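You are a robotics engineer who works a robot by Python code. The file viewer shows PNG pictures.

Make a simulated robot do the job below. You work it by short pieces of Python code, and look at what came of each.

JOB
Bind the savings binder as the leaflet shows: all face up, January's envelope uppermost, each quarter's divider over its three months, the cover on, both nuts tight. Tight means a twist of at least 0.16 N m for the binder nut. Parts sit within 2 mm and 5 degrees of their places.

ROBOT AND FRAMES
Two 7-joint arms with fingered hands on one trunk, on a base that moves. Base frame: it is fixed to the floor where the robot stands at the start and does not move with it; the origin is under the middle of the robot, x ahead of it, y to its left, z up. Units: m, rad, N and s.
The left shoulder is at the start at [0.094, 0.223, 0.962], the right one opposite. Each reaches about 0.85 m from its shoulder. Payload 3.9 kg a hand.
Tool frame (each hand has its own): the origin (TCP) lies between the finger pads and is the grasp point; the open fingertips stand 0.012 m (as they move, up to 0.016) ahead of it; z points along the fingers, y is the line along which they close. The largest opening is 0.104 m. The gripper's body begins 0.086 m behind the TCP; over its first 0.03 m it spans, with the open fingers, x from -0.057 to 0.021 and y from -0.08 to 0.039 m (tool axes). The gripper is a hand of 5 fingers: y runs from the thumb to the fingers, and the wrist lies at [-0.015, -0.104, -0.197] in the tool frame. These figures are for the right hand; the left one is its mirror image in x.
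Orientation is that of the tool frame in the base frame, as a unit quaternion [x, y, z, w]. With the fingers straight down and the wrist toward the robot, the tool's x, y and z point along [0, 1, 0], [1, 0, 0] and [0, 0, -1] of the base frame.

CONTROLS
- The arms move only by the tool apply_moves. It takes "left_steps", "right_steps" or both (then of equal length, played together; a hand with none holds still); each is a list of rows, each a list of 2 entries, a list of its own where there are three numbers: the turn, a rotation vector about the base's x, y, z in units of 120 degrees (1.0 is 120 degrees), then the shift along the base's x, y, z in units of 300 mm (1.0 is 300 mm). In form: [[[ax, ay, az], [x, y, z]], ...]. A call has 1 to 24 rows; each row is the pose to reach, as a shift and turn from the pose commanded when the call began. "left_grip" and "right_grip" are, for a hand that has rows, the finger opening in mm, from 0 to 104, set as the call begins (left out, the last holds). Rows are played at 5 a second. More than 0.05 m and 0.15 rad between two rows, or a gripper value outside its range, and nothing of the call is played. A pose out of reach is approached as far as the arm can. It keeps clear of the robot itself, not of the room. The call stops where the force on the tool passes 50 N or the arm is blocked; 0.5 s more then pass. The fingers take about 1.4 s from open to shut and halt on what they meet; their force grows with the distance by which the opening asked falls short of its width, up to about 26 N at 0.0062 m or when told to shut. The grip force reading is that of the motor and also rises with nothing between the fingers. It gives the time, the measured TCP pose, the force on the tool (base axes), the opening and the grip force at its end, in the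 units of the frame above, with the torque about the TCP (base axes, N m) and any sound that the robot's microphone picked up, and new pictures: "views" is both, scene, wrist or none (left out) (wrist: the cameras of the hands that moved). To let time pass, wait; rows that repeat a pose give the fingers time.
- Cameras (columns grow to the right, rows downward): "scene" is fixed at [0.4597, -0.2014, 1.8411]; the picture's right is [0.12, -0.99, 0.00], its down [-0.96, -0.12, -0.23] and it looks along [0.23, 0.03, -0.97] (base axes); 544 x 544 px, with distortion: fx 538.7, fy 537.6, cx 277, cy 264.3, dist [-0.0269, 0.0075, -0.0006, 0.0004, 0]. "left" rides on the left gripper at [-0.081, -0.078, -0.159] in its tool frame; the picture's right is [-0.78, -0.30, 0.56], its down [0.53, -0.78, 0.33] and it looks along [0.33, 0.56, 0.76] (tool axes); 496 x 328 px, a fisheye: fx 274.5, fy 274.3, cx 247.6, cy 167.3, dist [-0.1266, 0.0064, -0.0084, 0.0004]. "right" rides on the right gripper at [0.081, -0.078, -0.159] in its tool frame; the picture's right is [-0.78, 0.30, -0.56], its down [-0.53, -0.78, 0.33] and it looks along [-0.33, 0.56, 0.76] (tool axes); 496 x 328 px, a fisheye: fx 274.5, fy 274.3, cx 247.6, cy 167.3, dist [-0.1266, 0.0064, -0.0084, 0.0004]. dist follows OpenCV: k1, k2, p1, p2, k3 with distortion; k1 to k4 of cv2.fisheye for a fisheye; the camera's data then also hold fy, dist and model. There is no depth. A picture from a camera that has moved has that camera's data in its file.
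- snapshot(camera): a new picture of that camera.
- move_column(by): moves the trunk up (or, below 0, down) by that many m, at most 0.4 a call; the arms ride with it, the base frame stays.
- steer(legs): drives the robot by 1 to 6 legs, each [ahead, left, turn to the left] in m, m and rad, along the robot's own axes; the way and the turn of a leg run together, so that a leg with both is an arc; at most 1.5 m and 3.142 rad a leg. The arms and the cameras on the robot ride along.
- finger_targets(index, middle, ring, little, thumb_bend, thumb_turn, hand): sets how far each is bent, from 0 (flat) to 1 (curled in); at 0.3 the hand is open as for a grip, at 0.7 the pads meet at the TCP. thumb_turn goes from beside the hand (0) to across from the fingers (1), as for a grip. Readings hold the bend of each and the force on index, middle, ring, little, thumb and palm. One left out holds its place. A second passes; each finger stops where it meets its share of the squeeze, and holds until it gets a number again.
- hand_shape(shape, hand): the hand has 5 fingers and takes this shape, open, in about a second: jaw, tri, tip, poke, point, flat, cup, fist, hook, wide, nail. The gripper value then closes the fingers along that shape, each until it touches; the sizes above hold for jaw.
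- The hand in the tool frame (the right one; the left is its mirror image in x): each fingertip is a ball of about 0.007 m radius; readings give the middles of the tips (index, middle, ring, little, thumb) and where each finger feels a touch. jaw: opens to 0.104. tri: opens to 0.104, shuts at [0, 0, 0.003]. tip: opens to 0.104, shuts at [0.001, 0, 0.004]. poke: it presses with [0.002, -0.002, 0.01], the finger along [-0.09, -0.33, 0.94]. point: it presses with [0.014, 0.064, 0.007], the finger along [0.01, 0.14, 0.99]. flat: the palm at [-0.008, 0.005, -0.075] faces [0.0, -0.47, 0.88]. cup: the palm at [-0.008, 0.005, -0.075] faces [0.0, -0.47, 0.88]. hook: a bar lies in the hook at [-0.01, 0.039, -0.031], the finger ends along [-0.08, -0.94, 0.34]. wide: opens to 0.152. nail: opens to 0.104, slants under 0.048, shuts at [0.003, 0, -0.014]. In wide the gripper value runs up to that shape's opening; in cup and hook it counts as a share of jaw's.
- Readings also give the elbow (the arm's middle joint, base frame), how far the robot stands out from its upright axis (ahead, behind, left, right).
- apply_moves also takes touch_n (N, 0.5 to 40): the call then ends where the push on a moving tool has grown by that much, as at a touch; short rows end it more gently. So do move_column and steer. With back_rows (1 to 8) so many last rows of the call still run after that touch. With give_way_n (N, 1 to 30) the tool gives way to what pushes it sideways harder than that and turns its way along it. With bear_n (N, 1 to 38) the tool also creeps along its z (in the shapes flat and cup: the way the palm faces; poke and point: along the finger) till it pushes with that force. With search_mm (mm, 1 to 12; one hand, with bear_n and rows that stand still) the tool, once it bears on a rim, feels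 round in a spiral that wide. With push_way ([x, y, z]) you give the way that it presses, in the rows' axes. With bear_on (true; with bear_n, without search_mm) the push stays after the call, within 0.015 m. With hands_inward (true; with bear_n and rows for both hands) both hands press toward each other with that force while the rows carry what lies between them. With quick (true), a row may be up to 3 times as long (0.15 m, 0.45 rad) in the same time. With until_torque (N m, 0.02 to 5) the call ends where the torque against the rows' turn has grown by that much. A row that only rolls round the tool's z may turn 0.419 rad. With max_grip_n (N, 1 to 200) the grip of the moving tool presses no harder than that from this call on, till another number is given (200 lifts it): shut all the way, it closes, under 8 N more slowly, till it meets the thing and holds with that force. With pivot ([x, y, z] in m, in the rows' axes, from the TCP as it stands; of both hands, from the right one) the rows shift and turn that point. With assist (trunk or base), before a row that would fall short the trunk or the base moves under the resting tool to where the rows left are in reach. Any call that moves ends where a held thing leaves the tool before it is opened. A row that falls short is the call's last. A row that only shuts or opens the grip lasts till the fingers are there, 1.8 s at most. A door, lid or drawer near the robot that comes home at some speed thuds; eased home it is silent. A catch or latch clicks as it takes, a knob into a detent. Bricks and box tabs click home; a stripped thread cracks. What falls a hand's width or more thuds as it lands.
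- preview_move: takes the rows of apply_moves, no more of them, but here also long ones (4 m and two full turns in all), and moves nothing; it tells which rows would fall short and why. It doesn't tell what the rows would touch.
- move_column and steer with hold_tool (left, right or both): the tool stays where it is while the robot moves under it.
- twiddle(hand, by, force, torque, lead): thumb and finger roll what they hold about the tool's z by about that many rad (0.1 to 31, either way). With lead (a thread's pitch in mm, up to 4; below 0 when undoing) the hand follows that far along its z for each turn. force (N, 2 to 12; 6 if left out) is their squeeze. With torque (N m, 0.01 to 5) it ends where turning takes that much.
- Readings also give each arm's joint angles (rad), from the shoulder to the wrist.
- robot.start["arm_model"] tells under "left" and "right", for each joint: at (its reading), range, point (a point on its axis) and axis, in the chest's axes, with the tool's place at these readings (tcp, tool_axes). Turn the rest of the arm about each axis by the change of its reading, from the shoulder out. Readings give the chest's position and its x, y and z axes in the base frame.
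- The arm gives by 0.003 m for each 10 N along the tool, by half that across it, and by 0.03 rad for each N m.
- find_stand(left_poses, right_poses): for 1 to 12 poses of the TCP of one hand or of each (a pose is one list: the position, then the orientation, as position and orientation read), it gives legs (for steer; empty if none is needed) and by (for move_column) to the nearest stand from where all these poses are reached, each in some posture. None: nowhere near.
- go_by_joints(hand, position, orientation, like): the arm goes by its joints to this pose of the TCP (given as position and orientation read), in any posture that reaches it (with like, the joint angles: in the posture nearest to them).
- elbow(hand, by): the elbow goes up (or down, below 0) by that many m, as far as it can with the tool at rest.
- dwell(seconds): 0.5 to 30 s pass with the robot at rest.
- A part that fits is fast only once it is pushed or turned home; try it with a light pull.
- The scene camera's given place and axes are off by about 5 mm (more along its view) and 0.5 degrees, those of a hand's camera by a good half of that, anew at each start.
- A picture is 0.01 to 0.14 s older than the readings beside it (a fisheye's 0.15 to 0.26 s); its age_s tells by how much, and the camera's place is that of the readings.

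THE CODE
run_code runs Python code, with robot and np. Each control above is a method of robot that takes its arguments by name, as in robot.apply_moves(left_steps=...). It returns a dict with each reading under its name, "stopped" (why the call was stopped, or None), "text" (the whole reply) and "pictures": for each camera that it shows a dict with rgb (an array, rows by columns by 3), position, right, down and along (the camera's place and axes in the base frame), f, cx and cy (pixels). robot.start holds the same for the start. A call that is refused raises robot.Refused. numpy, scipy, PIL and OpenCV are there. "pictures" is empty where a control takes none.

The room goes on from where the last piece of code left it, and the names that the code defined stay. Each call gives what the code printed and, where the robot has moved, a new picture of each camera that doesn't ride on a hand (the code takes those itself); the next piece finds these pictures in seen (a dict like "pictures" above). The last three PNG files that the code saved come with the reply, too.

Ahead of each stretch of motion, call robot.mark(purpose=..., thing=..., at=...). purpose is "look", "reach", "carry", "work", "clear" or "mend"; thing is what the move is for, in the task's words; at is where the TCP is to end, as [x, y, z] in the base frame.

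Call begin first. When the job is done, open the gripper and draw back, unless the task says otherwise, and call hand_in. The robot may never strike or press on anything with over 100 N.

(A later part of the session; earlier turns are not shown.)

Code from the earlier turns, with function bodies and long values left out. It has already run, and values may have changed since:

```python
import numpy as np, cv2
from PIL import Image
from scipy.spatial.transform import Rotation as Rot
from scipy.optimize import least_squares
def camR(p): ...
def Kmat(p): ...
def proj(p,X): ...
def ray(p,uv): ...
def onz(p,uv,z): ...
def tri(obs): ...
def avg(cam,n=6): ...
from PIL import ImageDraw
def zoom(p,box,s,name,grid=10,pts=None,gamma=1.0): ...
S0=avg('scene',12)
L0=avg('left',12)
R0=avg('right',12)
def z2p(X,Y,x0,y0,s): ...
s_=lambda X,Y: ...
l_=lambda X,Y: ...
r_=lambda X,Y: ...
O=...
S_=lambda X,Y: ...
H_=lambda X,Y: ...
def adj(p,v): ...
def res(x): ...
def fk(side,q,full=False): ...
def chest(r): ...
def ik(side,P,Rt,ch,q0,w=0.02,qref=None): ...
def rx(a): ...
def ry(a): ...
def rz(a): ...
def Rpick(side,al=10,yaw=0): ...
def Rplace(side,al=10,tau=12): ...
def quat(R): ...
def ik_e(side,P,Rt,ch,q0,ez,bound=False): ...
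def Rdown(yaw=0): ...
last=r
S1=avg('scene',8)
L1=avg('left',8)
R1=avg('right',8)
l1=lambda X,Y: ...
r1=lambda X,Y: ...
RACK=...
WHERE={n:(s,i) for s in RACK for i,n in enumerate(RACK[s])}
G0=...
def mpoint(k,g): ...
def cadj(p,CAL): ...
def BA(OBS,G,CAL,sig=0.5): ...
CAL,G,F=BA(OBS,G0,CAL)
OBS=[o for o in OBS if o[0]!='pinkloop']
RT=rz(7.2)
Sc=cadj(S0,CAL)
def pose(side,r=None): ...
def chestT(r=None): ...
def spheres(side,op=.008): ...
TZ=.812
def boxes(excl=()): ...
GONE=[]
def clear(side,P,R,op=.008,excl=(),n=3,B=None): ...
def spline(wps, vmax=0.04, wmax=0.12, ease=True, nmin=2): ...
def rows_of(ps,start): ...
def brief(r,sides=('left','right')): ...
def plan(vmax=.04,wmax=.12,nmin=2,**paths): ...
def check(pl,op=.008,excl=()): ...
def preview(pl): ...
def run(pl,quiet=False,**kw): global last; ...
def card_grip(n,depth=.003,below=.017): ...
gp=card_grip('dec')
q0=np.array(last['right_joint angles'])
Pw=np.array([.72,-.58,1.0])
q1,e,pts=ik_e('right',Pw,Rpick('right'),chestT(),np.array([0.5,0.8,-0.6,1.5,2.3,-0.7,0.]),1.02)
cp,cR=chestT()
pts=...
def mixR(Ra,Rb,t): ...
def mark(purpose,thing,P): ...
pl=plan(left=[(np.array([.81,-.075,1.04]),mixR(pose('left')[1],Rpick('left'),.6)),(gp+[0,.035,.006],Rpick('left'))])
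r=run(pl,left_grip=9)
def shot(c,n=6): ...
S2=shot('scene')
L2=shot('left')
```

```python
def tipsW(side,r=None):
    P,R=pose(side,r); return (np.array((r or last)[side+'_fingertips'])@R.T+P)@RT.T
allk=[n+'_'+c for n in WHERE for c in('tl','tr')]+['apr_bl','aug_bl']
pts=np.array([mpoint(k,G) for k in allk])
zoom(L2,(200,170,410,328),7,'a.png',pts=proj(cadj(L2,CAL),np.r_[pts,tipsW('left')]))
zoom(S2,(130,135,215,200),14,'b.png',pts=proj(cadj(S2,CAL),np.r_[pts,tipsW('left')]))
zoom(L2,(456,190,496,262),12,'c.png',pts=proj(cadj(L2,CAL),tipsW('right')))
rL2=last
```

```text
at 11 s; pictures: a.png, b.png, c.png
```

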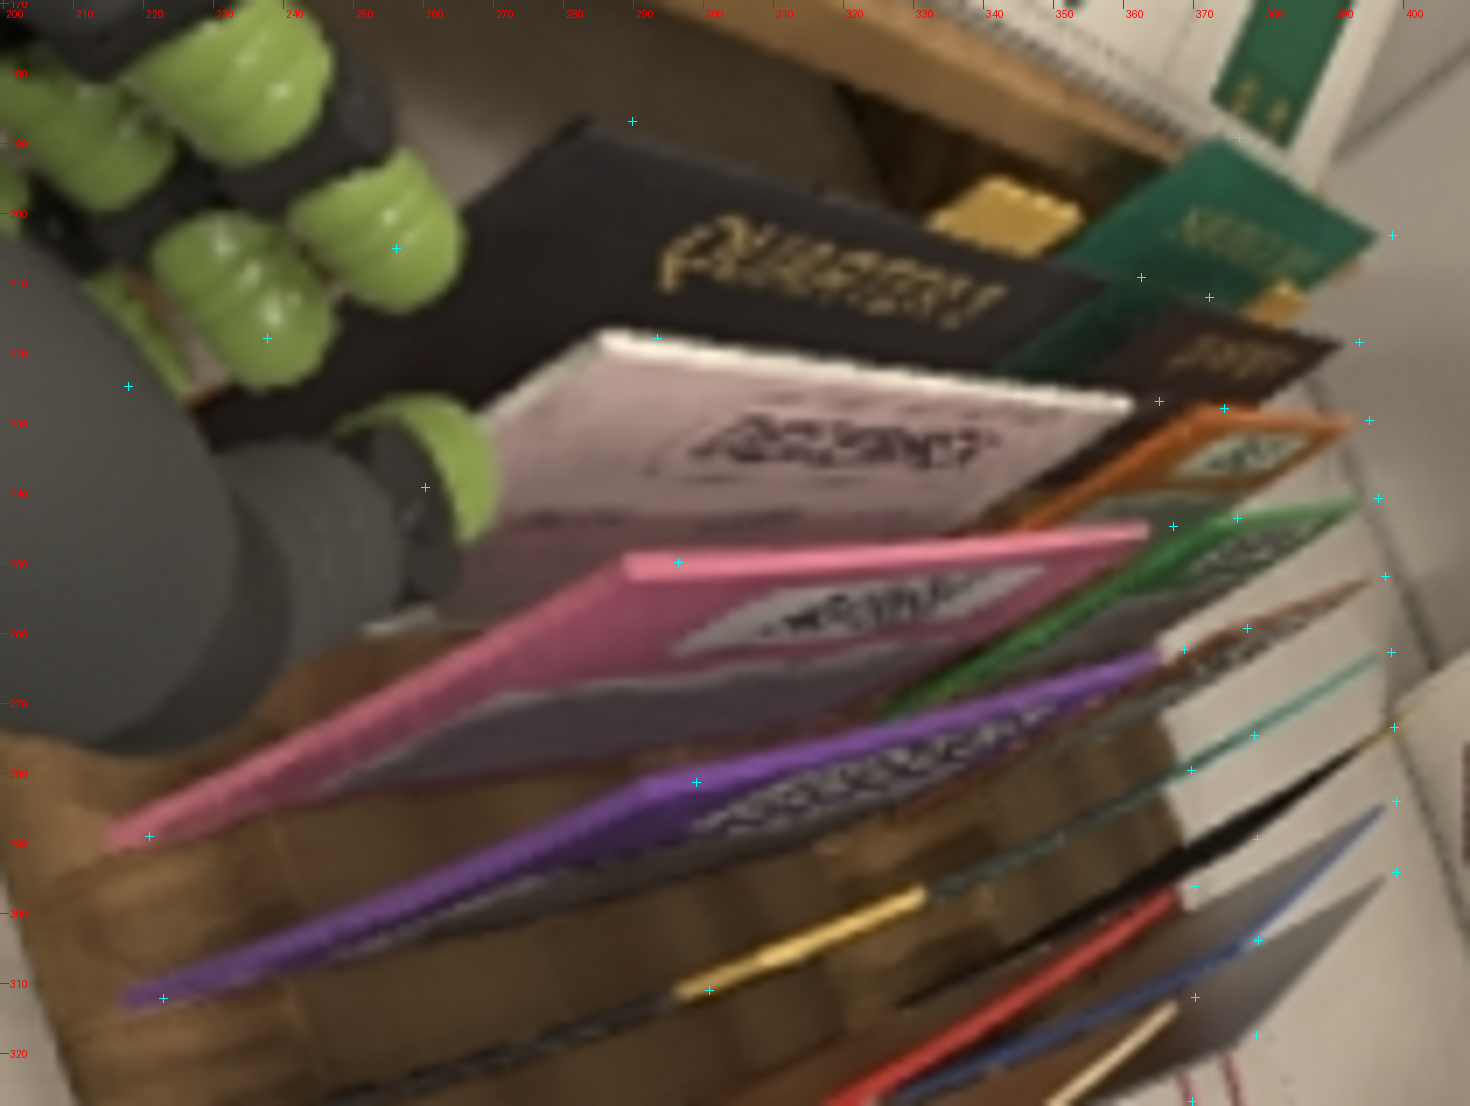

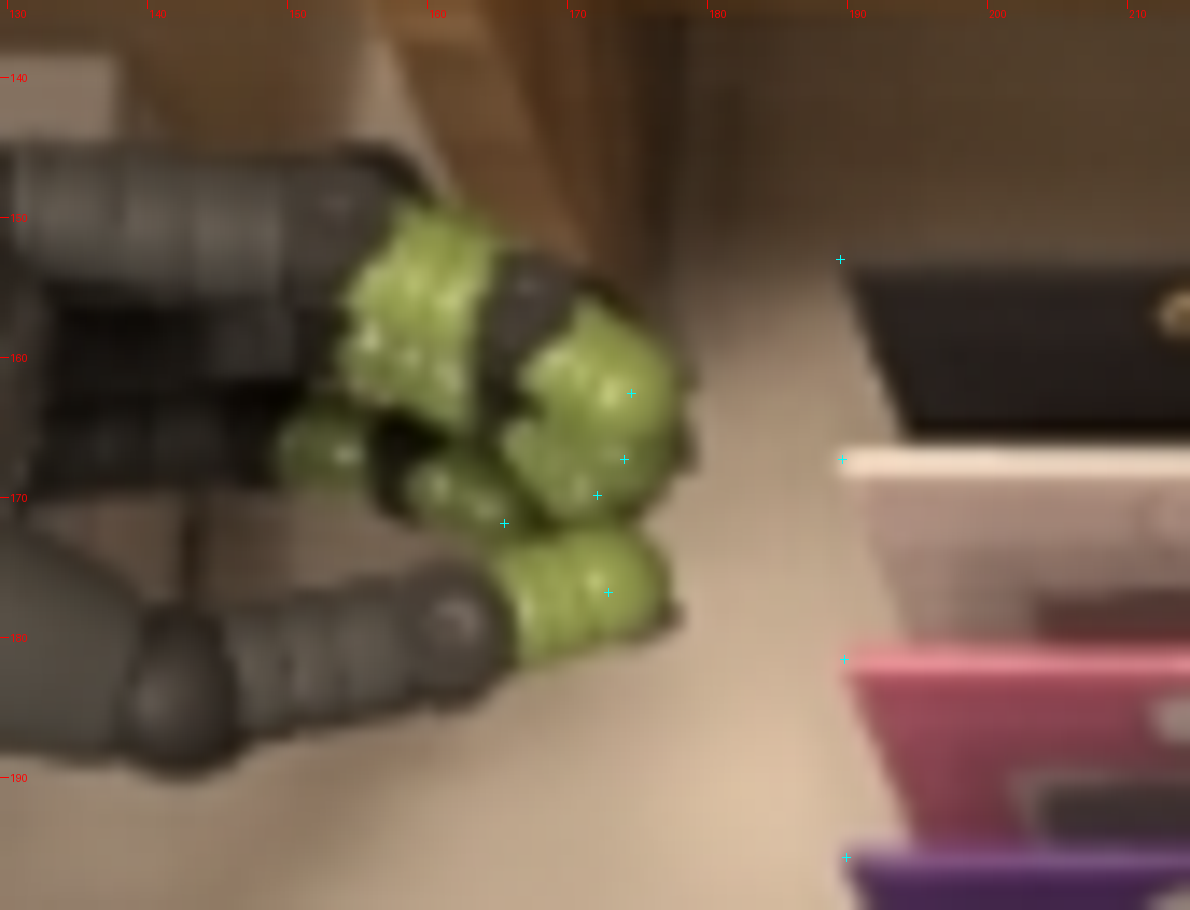

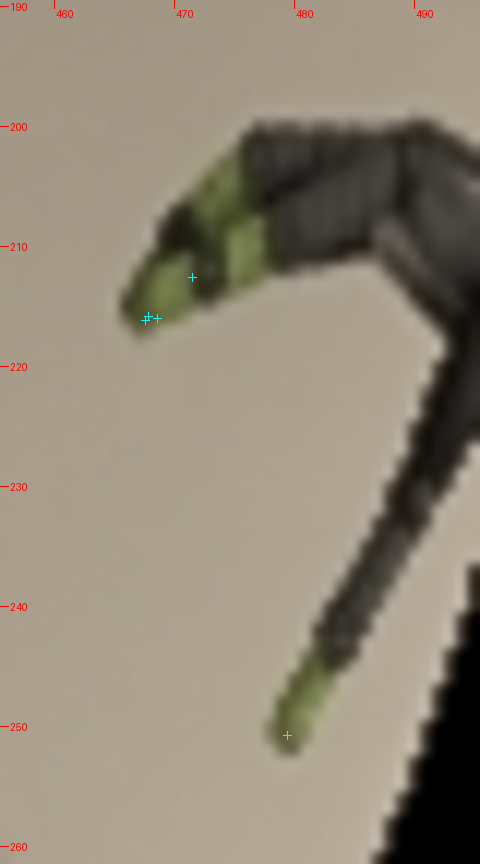

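```python
l2=lambda X,Y:z2p(X,Y,200,170,7)
for k,v in dict(q3_tl=(580,122),dec_tl=(600,339),apr_tl=(625,566),aug_tl=(645,785),dec_tr=(1133,405),apr_tr=(1147,529),aug_tr=(1161,656),feb_tr=(1177,896),nov_tr=(1176,1007),q3_tr=(1113,281),cov_tl=(1220,138),cov_tr=(1379,236),q2_tr=(1344,345),jul_tl=(1198,411),jul_tr=(1353,423),mar_tr=(1363,503),oct_tr=(1370,580),jun_tr=(1380,657),jan_tr=(1384,804),sep_tr=(1386,876),apr_bl=(103,840),aug_bl=(118,1000)).items(): OBS.append((k,L2,l2(*v)))
OBS.append(('leaf_bl',L2,H_(827,412)))
KNOWN={'K1':tipsW('left')[0],'K2':tipsW('left')[4],'K3':tipsW('right')[4]}
OBS+=[('K1',L2,l2(399,245)),('K1',S2,z2p(624,385,130,135,14)),('K2',S2,z2p(614,582,130,135,14)),('K3',L2,z2p(288,735,456,190,12))]
_mp=mpoint
def mpoint(k,g): return KNOWN[k] if k in KNOWN else _mp(k,g)
CAL,G,F=BA(OBS,G,CAL)
for k in F: print(k,np.round(F[k]@RT,4))
for k in('dec_tl','dec_bl','may_tl','sep_tr','postL_top','postR_top','green_fl'): print(k,(mpoint(k,G)@RT).round(4))
```

```text
scene rms 0.28 []
left rms 0.48 [('jul_tl', [0.3, 1.5]), ('mar_tl', [1.6, 0.6])]
right rms 0.45 []
left rms 0.66 [('apr_tr', [-1.7, -0.7]), ('mar_tl', [1.3, -2.1])]
right rms 0.48 [('postR_bot', [-0.9, -1.6])]
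left rms 0.35 []
scene rms 0.59 []
{'scene': [-0.001, 0.0027, 0.0054, 0.0008, 0.0018, -0.0072], 'left': [-0.0003, -0.0016, 0.0129, 0.0017, 0.0026, -0.0026], 'right': [-0.0024, -0.0006, 0.0018, 0.0083, 0.0009, 0.0012]}
{'yaw': (np.float64(7.2433), np.float64(0.0585)), 'X0': (np.float64(0.6764), np.float64(0.0006)), 'dX': (np.float64(0.0238), np.float64(0.0001)), 'Z0': (np.float64(0.902), np.float64(0.0005)), 'dZ': (np.float64(0.0078), np.float64(0.0001)), 'YL': (np.float64(-0.1929), np.float64(0.0009)), 'YR': (np.float64(-0.4204), np.float64(0.0009)), 'W': (np.float64(0.1782), np.float64(0.0003)), 'H': (np.float64(0.093), np.float64(0.0006)), 'CW': (np.float64(0.194), np.float64(0.0005)), 'CH': (np.float64(0.1116), np.float64(0.0007)), 'cZ': (np.float64(0.9824), np.float64(0.0006)), 'cX': (np.float64(0.8664), np.float64(0.0007)), 'tX': (np.float64(0.5821), np.float64(0.0008)), 'tY': (np.float64(-0.3065), np.float64(0.0009)), 'tZ': (np.float64(0.813), np.float64(0.0011)), 'pX': (np.float64(0.5392), np.float64(0.0008)), 'pS': (np.float64(0.0794), np.float64(0.0007)), 'pZ': (np.float64(0.8666), np.float64(0.0018))}
leaf_bl [ 0.8939 -0.1144  0.9653]
leaf_br [ 0.8955 -0.5312  0.9651]
nutA [ 0.5456 -0.1428  0.8152]
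nutB [0.5764 0.0441 0.8168]
plug1 [ 0.7173 -0.0093  0.8077]
plug2 [ 0.6793 -0.0179  0.8062]
red [0.8632 0.1885 0.8584]
shelf_fr_top [ 0.8922 -0.6414  0.9575]
supL_bot [ 0.8972 -0.0395  0.8022]
supR_bot [ 0.8961 -0.6339  0.8066]
tray_fl [ 0.6529 -0.1954  0.8092]
tray_fr [ 0.652  -0.4181  0.8098]
tray_nl [ 0.5133 -0.196   0.8087]
dec_tl [ 0.8191 -0.1032  0.949 ]
dec_bl [ 0.8191 -0.1032  0.856 ]
may_tl [ 0.6764 -0.1033  0.902 ]
sep_tr [ 0.6767 -0.509   0.902 ]
postL_top [ 0.5394 -0.2664  0.8666]
postR_top [ 0.5394 -0.3457  0.8666]
green_fl [ 0.6381 -0.209   0.813 ]
at 11 s; pictures: none, as the robot has not moved
```

```python
st=robot.start
ims=[]
for p,s in((L0,'left'),(R0,'right')):
    tw=tipsW(s,st); a=proj(cadj(p,CAL),tw); b=proj(p,tw); print(s,a.round(1).tolist(),b.round(1).tolist())
    for j,c in((0,b[0]),(4,b[4])):
        im=zoom(p,(c[0]-30,c[1]-25,c[0]+30,c[1]+25),11,None,pts=a); d=ImageDraw.Draw(im)
        x0,y0=int(c[0]-30),int(c[1]-25)
        for k in range(5):
            rad=0.007/np.linalg.norm(tw[k]-p['position'])*274*11; X=(b[k,0]-x0+.5)*11;Y=(b[k,1]-y0+.5)*11
            d.ellipse([X-rad,Y-rad,X+rad,Y+rad],outline=(255,0,0))
        ims.append(np.array(im)[:540,:650]); print(x0,y0)
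Image.fromarray(np.vstack([np.hstack(ims[:2]),np.hstack(ims[2:])])).save('a.png')
```

```text
left [[235.4, 154.9], [219.9, 165.1], [201.2, 174.4], [172.6, 178.7], [280.8, 302.6]] [[236.4, 153.2], [221.8, 163.0], [204.0, 171.8], [177.0, 175.9], [279.2, 291.5]]
206 128
249 266
right [[257.9, 158.8], [273.6, 169.2], [290.3, 178.3], [316.6, 182.1], [215.8, 298.8]] [[255.2, 155.8], [270.9, 166.2], [287.6, 175.3], [313.7, 179.1], [212.6, 294.6]]
225 130
182 269
at 11 s; pictures: a.png
```

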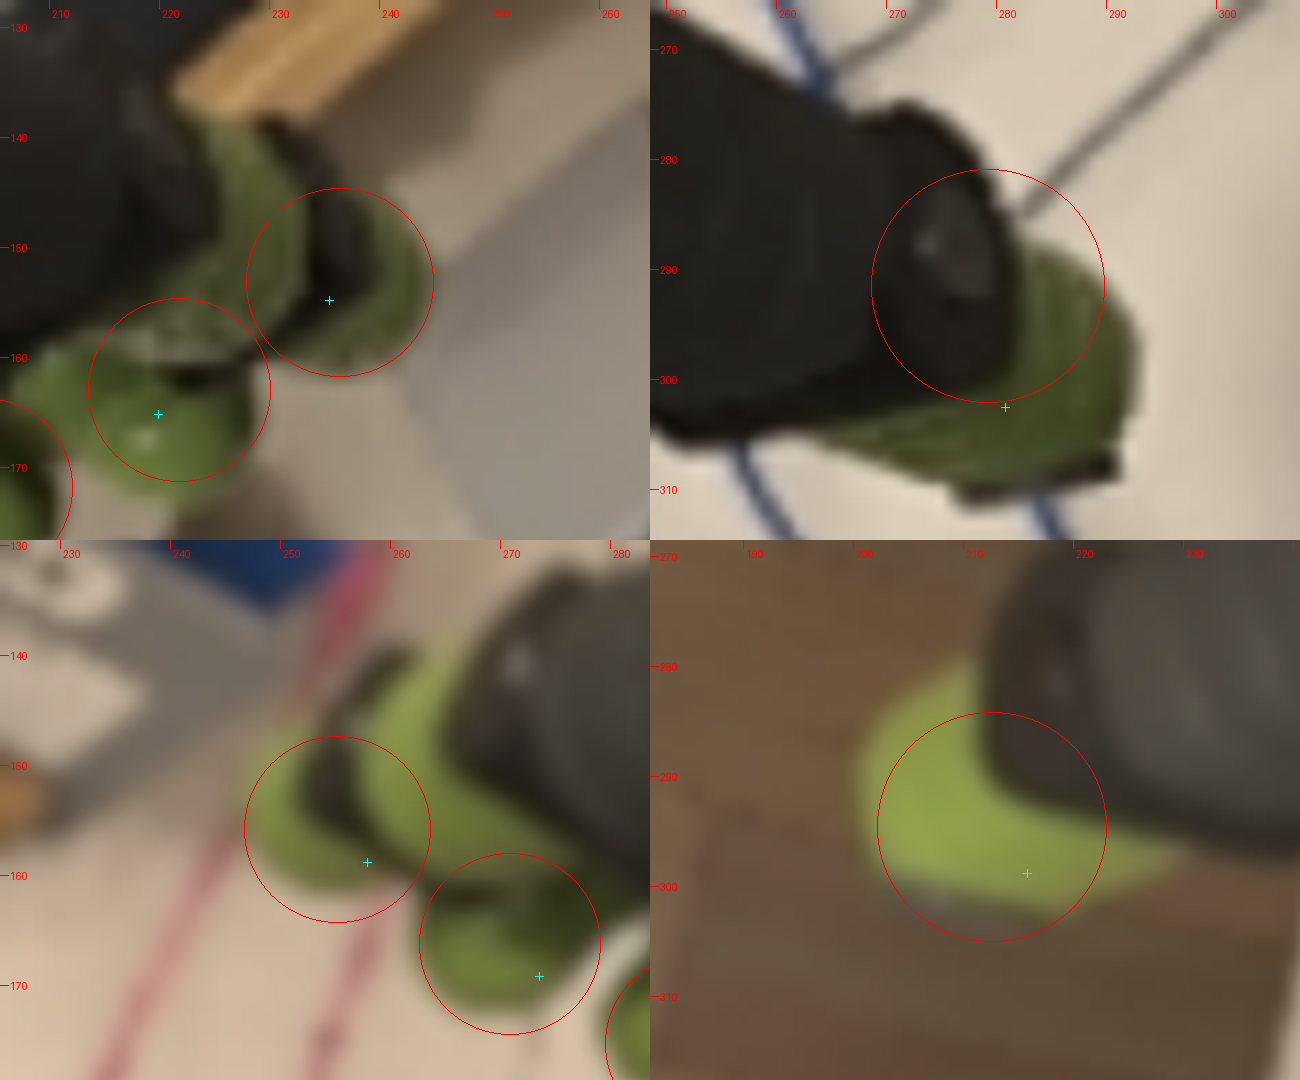

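```python
def own(p):
    q=dict(p);q['own']=True;return q
L0o,R0o,L2o=own(L0),own(R0),own(L2)
OBS=[o for o in OBS if not(o[0]=='K1' and o[1] is L2)]+[('K1',L2o,l2(399,245))]
tl,tr_=tipsW('left',st),tipsW('right',st)
KNOWN.update(K4=tl[0],K5=tl[1],K6=tl[4],K7=tr_[0],K8=tr_[1],K9=tr_[4])
OBS+=[('K4',L0o,(236.2,153)),('K5',L0o,(219.8,165.3)),('K6',L0o,(282.3,298.7)),('K7',R0o,(255.3,153.3)),('K8',R0o,(269.6,163.6)),('K9',R0o,(211,291.5))]
def BA(OBS,G,CAL,sig=0.5,verbose=True):
    free=sorted({k for k,_,_ in OBS if mpoint(k,G) is None}); gk=list(G)
    F0=[tri([(cadj(p,CAL),uv) for kk,p,uv in OBS if kk==k])[0] for k in free]
    ims=[]
    for _,p,_ in OBS:
        if not any(p is q for q in ims): ims.append(p)
    grp=[[(k,uv) for k,p,uv in OBS if p is q] for q in ims]
    nu=[i for i,q in enumerate(ims) if q['cam']!='scene' and not q.get('own')]
    n0=18+len(gk); n1=n0+3*len(free)
    def un(x): return dict(scene=x[:6],left=x[6:12],right=x[12:18]),dict(zip(gk,x[18:n0])),dict(zip(free,x[n0:n1].reshape(-1,3))),dict(zip(nu,x[n1:].reshape(-1,6)))
    def f(x):
        C,g,F,N=un(x); r=[]; cache={}
        for i,(q,gr) in enumerate(zip(ims,grp)):
            for k,_ in gr:
                if k not in cache: cache[k]=F[k] if k in F else mpoint(k,g)
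            c=cadj(q,C)
            if i in N: c=adj(c,N[i])
            r.append(((proj(c,[cache[k] for k,_ in gr])-np.array([uv for _,uv in gr]))/(sig*(2 if q.get('own') else 1))).ravel())
        r+=[x[0:3]/[.005,.005,.012],x[3:6]/.008,x[6:9]/[.003,.003,.007],x[9:12]/.005,x[12:15]/[.003,.003,.007],x[15:18]/.005]
        r+=[N[i]/np.array([.0005]*3+[.002]*3)/(2 if(ims[i] is L0 or ims[i] is R0) else 1) for i in nu]
        return np.concatenate(r)
    s=least_squares(f,np.r_[CAL['scene'],CAL['left'],CAL['right'],[G[k] for k in gk],np.ravel(F0),np.zeros(6*len(nu))],loss='soft_l1',x_scale='jac',max_nfev=25)
    sd=np.sqrt(np.diag(np.linalg.pinv(s.jac.T@s.jac))); C,g,F,N=un(s.x)
    i=0
    for j,(q,gr) in enumerate(zip(ims,grp)):
        e=s.fun[i:i+2*len(gr)].reshape(-1,2)*sig;i+=2*len(gr); print(q['cam'],'rms',np.sqrt((e**2).mean()).round(2),[(k,np.round(v,1).tolist()) for (k,_),v in zip(gr,e) if np.abs(v).max()>1.3],np.round(N[j]*1000,1) if j in N else '')
    print({k:np.round(v,4).tolist() for k,v in C.items()}); print(', '.join('%s %.4f+-%.4f'%(k,g[k],sd[18+i]) for i,k in enumerate(gk)))
    return C,g,F
CAL,G,F=BA(OBS,G,CAL)
for k in('dec_tl','dec_bl','may_tl','sep_tr','postL_top','postR_top','green_fl'): print(k,(mpoint(k,G)@RT).round(4))
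print({k:np.round(F[k]@RT,4).tolist() for k in F})
```

```text
scene rms 0.26 [] 
left rms 0.45 [('jul_tl', [0.3, 1.4]), ('mar_tl', [1.6, 0.5])] [-1.1  0.1 -0.5  0.5  1.   3.8]
right rms 0.42 [] [ 0.5  0.4  0.3  0.5 -1.4  3.8]
left rms 0.52 [('apr_tr', [-1.5, -0.2]), ('mar_tl', [1.5, -1.7])] [ 0.4 -0.3  0.  -0.9 -2.3 -1.9]
right rms 0.44 [('postR_bot', [-0.7, -1.5])] [ 0.1  0.   0.   1.1 -1.  -0.3]
left rms 0.21 [] [-0.1 -0.2  0.1 -0.8  0.4 -1.1]
scene rms 0.49 [] 
left rms 0.61 [] 
left rms 0.56 [] 
right rms 0.3 [] 
{'scene': [0.001, 0.0047, -0.002, 0.0003, 0.0008, -0.0059], 'left': [-0.0004, -0.0008, 0.0088, 0.0045, 0.0018, -0.0005], 'right': [0.0012, 0.0027, -0.0007, 0.0039, -0.0018, 0.0029]}
yaw 7.1713+-0.1080, X0 0.6741+-0.0007, dX 0.0240+-0.0001, Z0 0.9019+-0.0009, dZ 0.0079+-0.0001, YL -0.1925+-0.0015, YR -0.4217+-0.0016, W 0.1795+-0.0004, H 0.0943+-0.0006, CW 0.1951+-0.0006, CH 0.1123+-0.0007, cZ 0.9831+-0.0009, cX 0.8656+-0.0008, tX 0.5792+-0.0008, tY -0.3069+-0.0015, tZ 0.8130+-0.0014, pX 0.5360+-0.0009, pS 0.0799+-0.0007, pZ 0.8676+-0.0020
dec_tl [ 0.8178 -0.1032  0.9492]
dec_bl [ 0.8178 -0.1032  0.8549]
may_tl [ 0.6741 -0.1031  0.9019]
sep_tr [ 0.6739 -0.5118  0.9019]
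postL_top [ 0.5359 -0.2672  0.8676]
postR_top [ 0.5358 -0.3471  0.8676]
green_fl [ 0.6353 -0.2097  0.813 ]
{'leaf_bl': [0.8937, -0.1147, 0.9658], 'leaf_br': [0.8942, -0.5348, 0.9646], 'nutA': [0.5422, -0.1429, 0.8153], 'nutB': [0.5731, 0.045, 0.8176], 'plug1': [0.7151, -0.0084, 0.8073], 'plug2': [0.6768, -0.0172, 0.806], 'red': [0.8635, 0.192, 0.8559], 'shelf_fr_top': [0.8918, -0.6461, 0.9551], 'supL_bot': [0.8974, -0.0386, 0.7997], 'supR_bot': [0.8951, -0.6378, 0.8039], 'tray_fl': [0.6502, -0.1959, 0.8087], 'tray_fr': [0.6492, -0.42, 0.8094], 'tray_nl': [0.5098, -0.1965, 0.8085]}
at 11 s; pictures: none, as the robot has not moved
```

```python
r=robot.finger_targets(hand='left',index=0.615,middle=0.605,ring=0.97,little=0.97,thumb_bend=0.745); last=r
brief(r,('left',));print(r['left_fingertips'],r['left_bend'])
S3=shot('scene');L3=shot('left')
zoom(S3,(90,130,215,215),10,'a.png',pts=proj(cadj(S3,CAL),tipsW('left')));zoom(L3,(130,100,400,328),5,'b.png',pts=proj(cadj(L3,CAL),tipsW('left')))
```

```text
t 12.0 stopped: None []
  left P [ 0.8164 -0.0712  0.9419] F [-0.6  0.5 -0.2] M [-0.01  0.    0.05] open 0.0044 grip 0.1 ff [0.0, 0.0, 0.1, 0.0, 0.0, 0.1] q [ 0.58  0.44  0.    1.04  1.76 -1.15  0.02] elb [0.418 0.055 0.961]
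[[-0.0055, 0.0198, 0.0045], [0.0116, 0.0199, 0.0043], [0.0232, -0.0229, -0.0278], [0.0346, -0.0181, -0.0334], [-0.0003, 0.0001, 0.0009]] [0.61, 0.6, 0.85, 0.84, 0.72, 1.0]
at 12 s; pictures: scene, a.png, b.png
```

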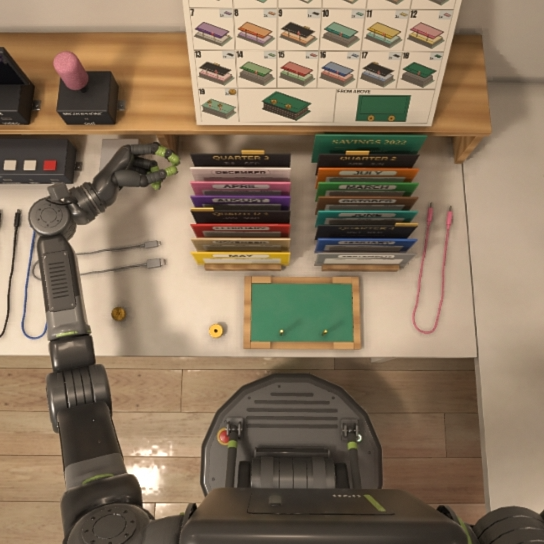

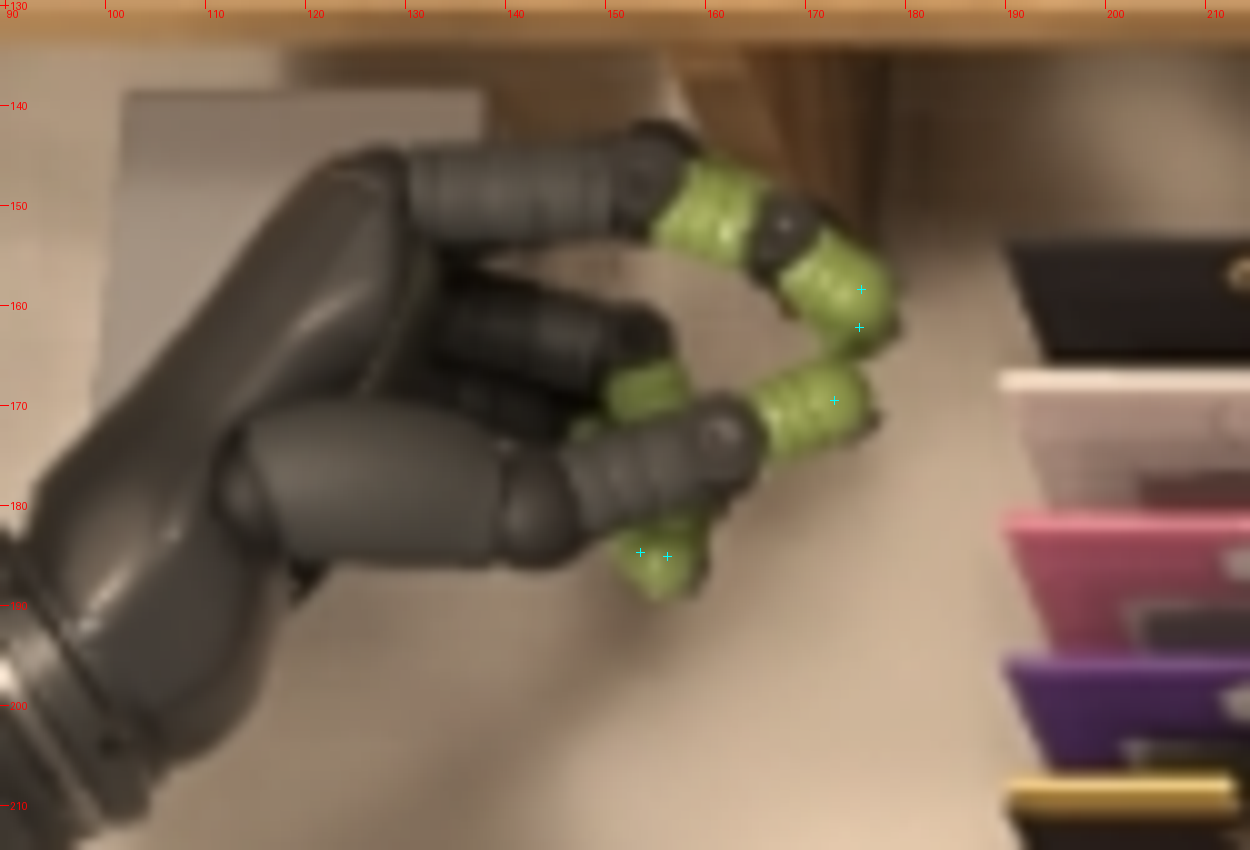

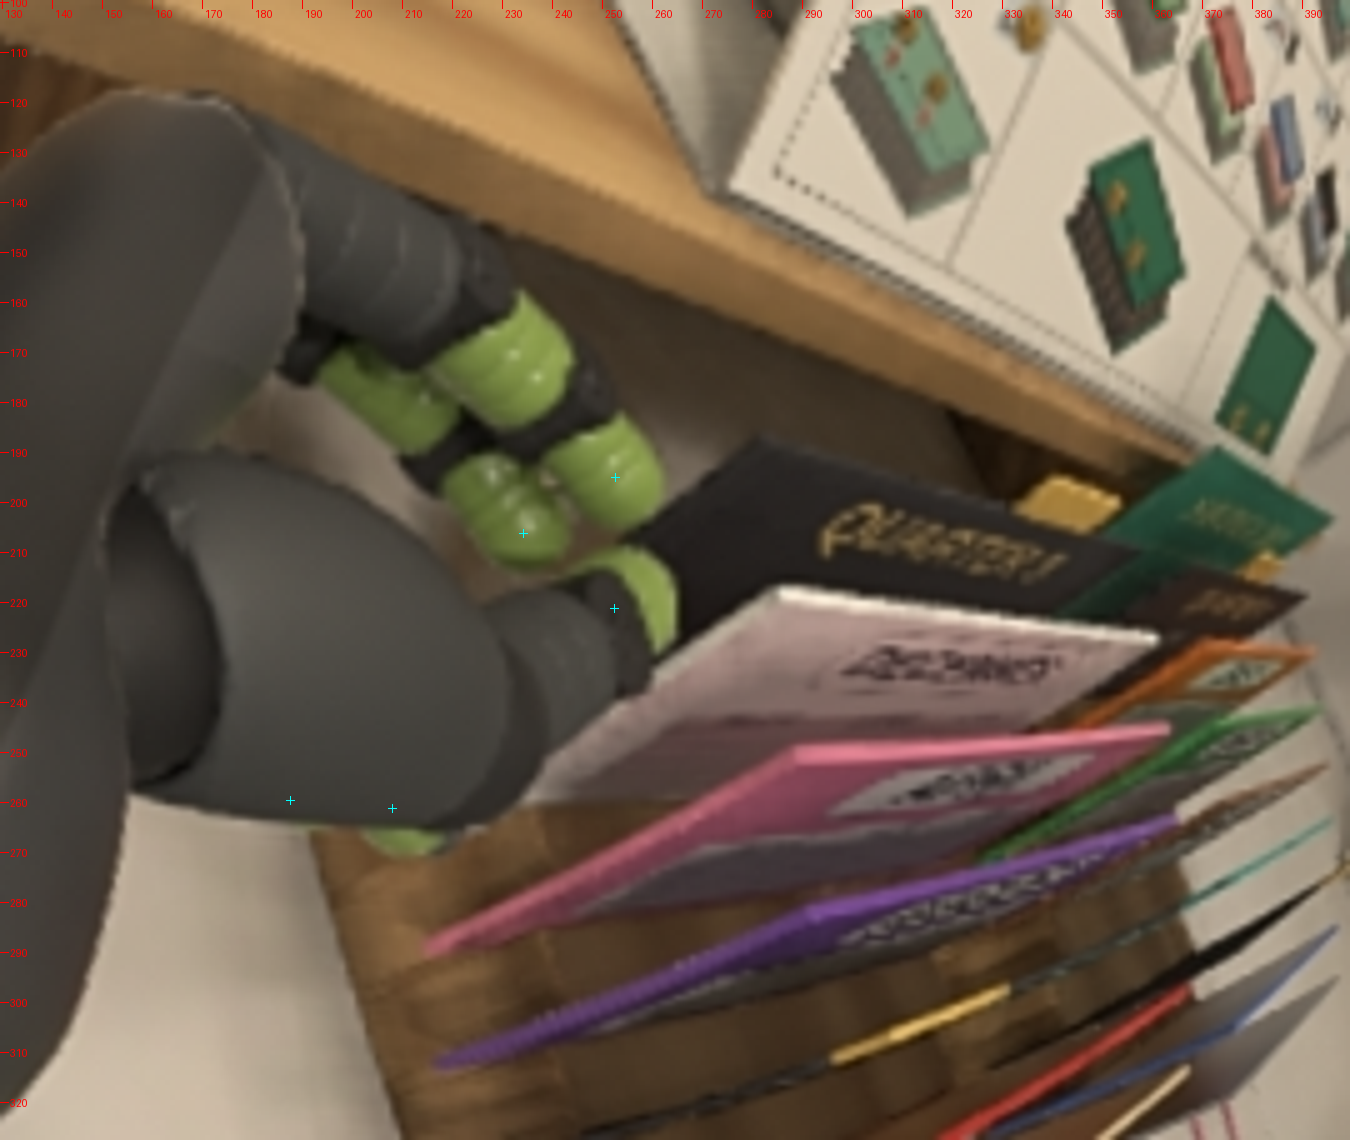

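```python
def spheres(side,op=None):
    S=[]
    for x in(.006,-.0115):
        S+=[(x,.0198,.0045,.007),(x,.031,-.0095,.0082),(x,.040,-.032,.0095),(x,.036,-.055,.009),(x,.032,-.078,.012)]
    for x,dz in((-.027,0),(-.043,-.006)):
        S+=[(x*.85,-.023,-.028+dz,.007),(x*.92,0,-.024+dz,.008),(x,.021,-.032+dz,.0095),(x,.026,-.055+dz,.009),(x*1.03,.03,-.078+dz*.5,.012)]
    S+=[(0,-.003,.0015,.0075),(0,-.0095,-.019,.009),(0,-.026,-.053,.011),(0,-.028,-.08,.016),(.002,0,-.105,.02),(-.02,0,-.105,.02),(-.039,0,-.105,.02),(-.015,-.055,-.132,.04),(-.015,-.104,-.197,.055),(.085,-.086,-.17,.026),(.045,-.08,-.165,.012)]
    S=np.array(S)
    if side=='left': S[:,0]*=-1
    return S
TZ=.805
_b=boxes
def boxes(excl=()):
    B=_b(excl)
    B.update(shelf=((.891,-.65,.936),(1.1,.9,.958)),drive=((.842,0.,TZ),(.925,.095,.856)),mixer=((.842,.135,TZ),(.93,.45,.862)),tray=((.509,-.421,TZ),(.651,-.195,.815)),nutA=((.529,-.156,TZ),(.555,-.13,.817)),nutB=((.56,.032,TZ),(.586,.058,.817)))
    return B
PSI=11.; ALPHA=5.; PC=np.array([0,.0084,.0029])
def tcp_of(Pp,V): 
    R=V@rx(-PSI); return Pp-R@PC,R
def pinch_of(side,r=None):
    P,R=pose(side,r); return P+R@PC,R@rx(PSI)
gp=card_grip('dec',.007,.016); V=Rpick('left',ALPHA)
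print(gp,clear('left',*tcp_of(gp,V),n=5))
for n in('may','nov','sep','q3','q2'):
    s=WHERE[n][0];Pt,Rt=tcp_of(card_grip(n,.007,.016),Rpick(s,ALPHA))
    q,e,pts=ik_e(s,Pt,Rt,chestT(),np.array([0.5,0.8,-0.6,1.5,2.,-0.7,0.]),.955);print(n,q.round(2),round(e,4),pts[3].round(3),clear(s,Pt,Rt,excl=list(WHERE),n=2))
last=robot.finger_targets(hand='left',thumb_bend=0.725)
pl=plan(vmax=.015,wmax=.08,left=[tcp_of(gp+[0,.02,0],V)]);check(pl)
r=run(pl);print(r['left_fingertips'],r['left_bend'],pinch_of('left')[0])
S3=shot('scene');L3=shot('left')
pts=np.array([mpoint(k,G) for k in allk])
zoom(S3,(130,130,215,200),14,'a.png',pts=proj(cadj(S3,CAL),np.r_[pts,tipsW('left')]));zoom(L3,(180,150,380,328),6,'b.png',pts=proj(cadj(L3,CAL),np.r_[pts,tipsW('left')]))
```

```text
[ 0.8178224  -0.11021053  0.93320991] [(np.float64(1.2), 'q3', 1), (np.float64(2.1), 'apr', 21), (np.float64(2.9), 'dec', 20), (np.float64(14.8), 'aug', 10), (np.float64(32.2), 'q1', 10)]
may [-0.08  0.73 -0.25  1.68  2.47 -0.47 -0.34] 0.0 [0.238 0.132 0.955] [(np.float64(22.6), 'nutB', 28), (np.float64(26.2), 'table', 28)]
nov [ 0.01  0.73 -0.29  1.63  2.44 -0.47 -0.29] 0.0 [0.26  0.131 0.955] [(np.float64(23.1), 'nutB', 28), (np.float64(34.0), 'table', 28)]
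sep [-0.06  0.73 -0.26  1.66  2.47 -0.49 -0.34] 0.0 [ 0.236 -0.742  0.955] [(np.float64(26.2), 'side', 28), (np.float64(31.1), 'table', 26)]
q3 [ 0.49  0.51 -0.28  1.2   2.04 -0.68  0.02] 0.0 [0.39  0.071 0.955] [(np.float64(15.4), 'shelf', 2), (np.float64(21.5), 'supL', 7)]
q2 [ 0.51  0.49 -0.27  1.17  2.02 -0.71  0.02] 0.0 [ 0.39  -0.678  0.955] [(np.float64(15.6), 'shelf', 2), (np.float64(16.7), 'leaf', 2)]
left 3 rows; min clearance (np.float64(8.5), 'dec', 20, 2) end [(np.float64(8.5), 'dec', 20), (np.float64(9.3), 'apr', 20), (np.float64(10.3), 'q3', 0)]
t 14.5 stopped: None []
  left P [ 0.8082 -0.0898  0.935 ] F [-0.1 -0.8  0.4] M [-0.    0.06 -0.02] open 0.008 grip 0.0 ff [0.1, 0.0, 0.0, 0.1, 0.0, 0.1] q [ 0.37  0.36  0.05  1.29  1.74 -0.88  0.11] elb [0.366 0.033 0.922]
[[-0.0055, 0.0198, 0.0045], [0.0116, 0.0199, 0.0043], [0.0243, -0.0121, -0.0582], [0.0349, -0.0121, -0.0623], [-0.001, -0.0038, 0.0014]] [0.61, 0.6, 0.97, 0.97, 0.72, 1.0] [ 0.81702397 -0.09099155  0.93491141]
at 15 s; pictures: scene, a.png, b.png
```

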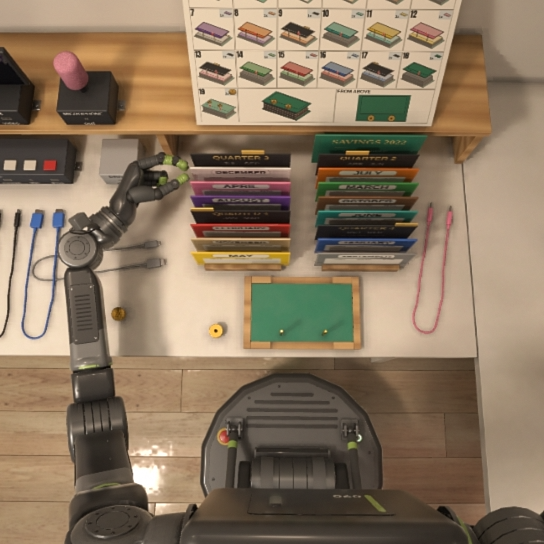

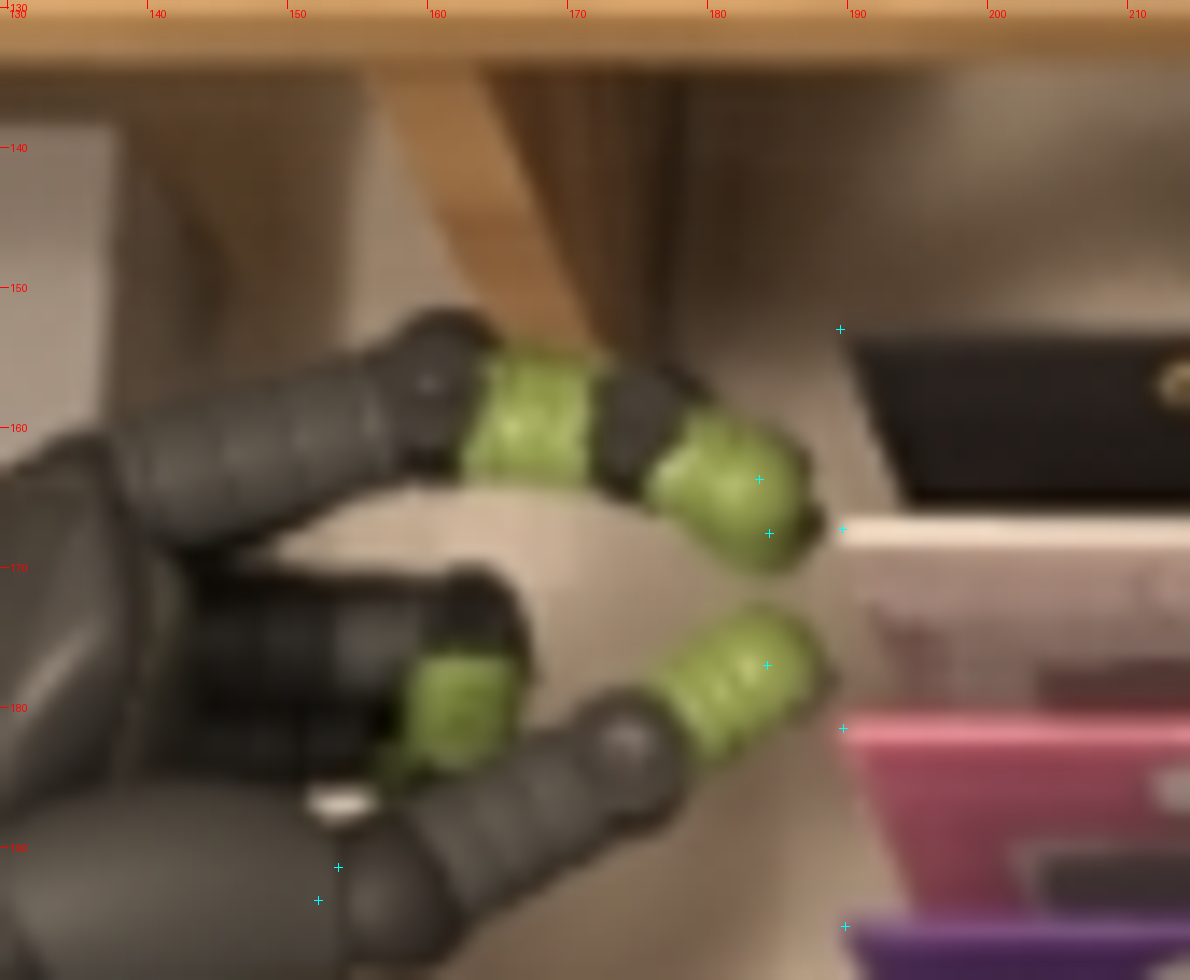

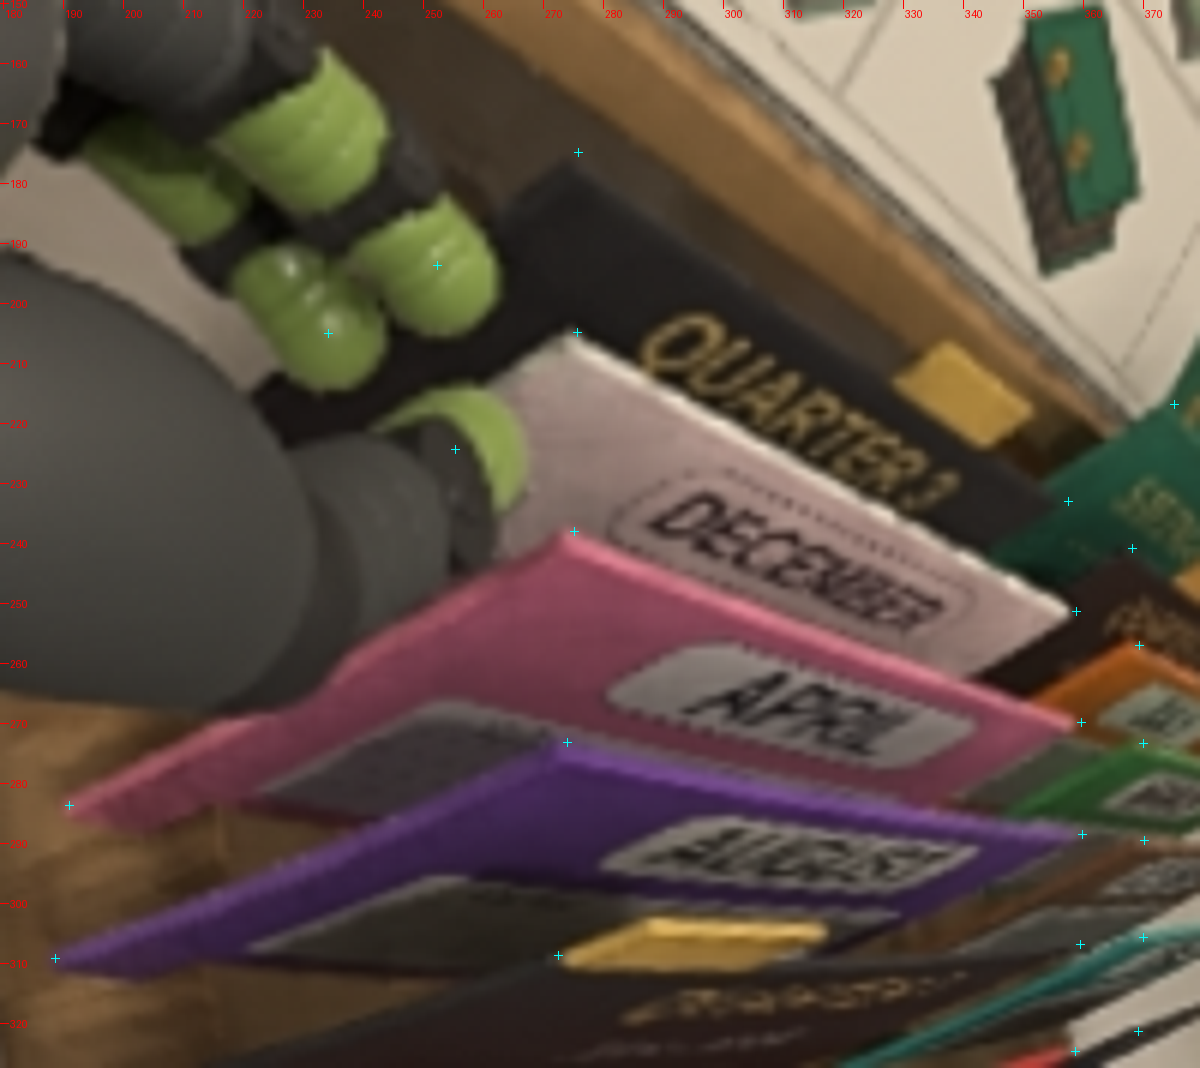

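```python
# exact camera mounts, so that a picture also tells the settled tool pose
def cam_in_tool(p,r,s):
    P,R=pose(s,r); return R.T@(RT.T@p['position']-P),R.T@RT.T@camR(p).T
MNT={}
for s,lst in(('left',[(L0,st),(L2,rL2),(L3,last)]),('right',[(R0,st)])):
    for p,r_ in lst:
        t,C=cam_in_tool(p,r_,s); print(s,t.round(4),C.T.round(3).tolist())
print(robot.start['pictures'].keys())
mark('reach',"December's envelope",gp)
pl=plan(vmax=.008,left=[tcp_of(gp+[-.0003,0,0],V)])
r=run(pl);print(pinch_of('left')[0])
S4=shot('scene');L4=shot('left');t,C=cam_in_tool(L4,last,'left');print(t.round(4),C.T.round(3).tolist())
zoom(S4,(130,130,215,200),14,'a.png',pts=proj(cadj(S4,CAL),np.r_[pts,tipsW('left')]));zoom(L4,(180,150,380,328),6,'b.png',pts=proj(cadj(L4,CAL),np.r_[pts,tipsW('left')]))
```

```text
left [-0.081  -0.0791 -0.1583] [[-0.776, -0.296, 0.557], [0.535, -0.776, 0.334], [0.333, 0.558, 0.76]]
left [-0.0807 -0.079  -0.1589] [[-0.777, -0.294, 0.557], [0.534, -0.776, 0.335], [0.334, 0.558, 0.76]]
left [-0.0806 -0.0802 -0.1588] [[-0.775, -0.294, 0.558], [0.535, -0.775, 0.335], [0.335, 0.559, 0.759]]
right [ 0.0815 -0.077  -0.1626] [[-0.776, 0.297, -0.556], [-0.535, -0.777, 0.333], [-0.333, 0.556, 0.762]]
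dict_keys(['scene', 'right', 'left'])
t 15.6 stopped: None []
  left P [ 0.8079 -0.1087  0.9332] F [2.2 1.8 1.5] M [ 0.03  0.01 -0.01] open 0.0064 grip 1.1 ff [0.0, 0.1, 0.1, 0.0, 2.3, 0.0] q [ 0.37  0.34  0.03  1.31  1.71 -0.85  0.13] elb [0.37  0.027 0.921]
[ 0.81674255 -0.10996828  0.93310685]
[-0.082  -0.0781 -0.1589] [[-0.777, -0.295, 0.557], [0.534, -0.777, 0.333], [0.335, 0.556, 0.761]]
at 16 s; pictures: scene, a.png, b.png
```

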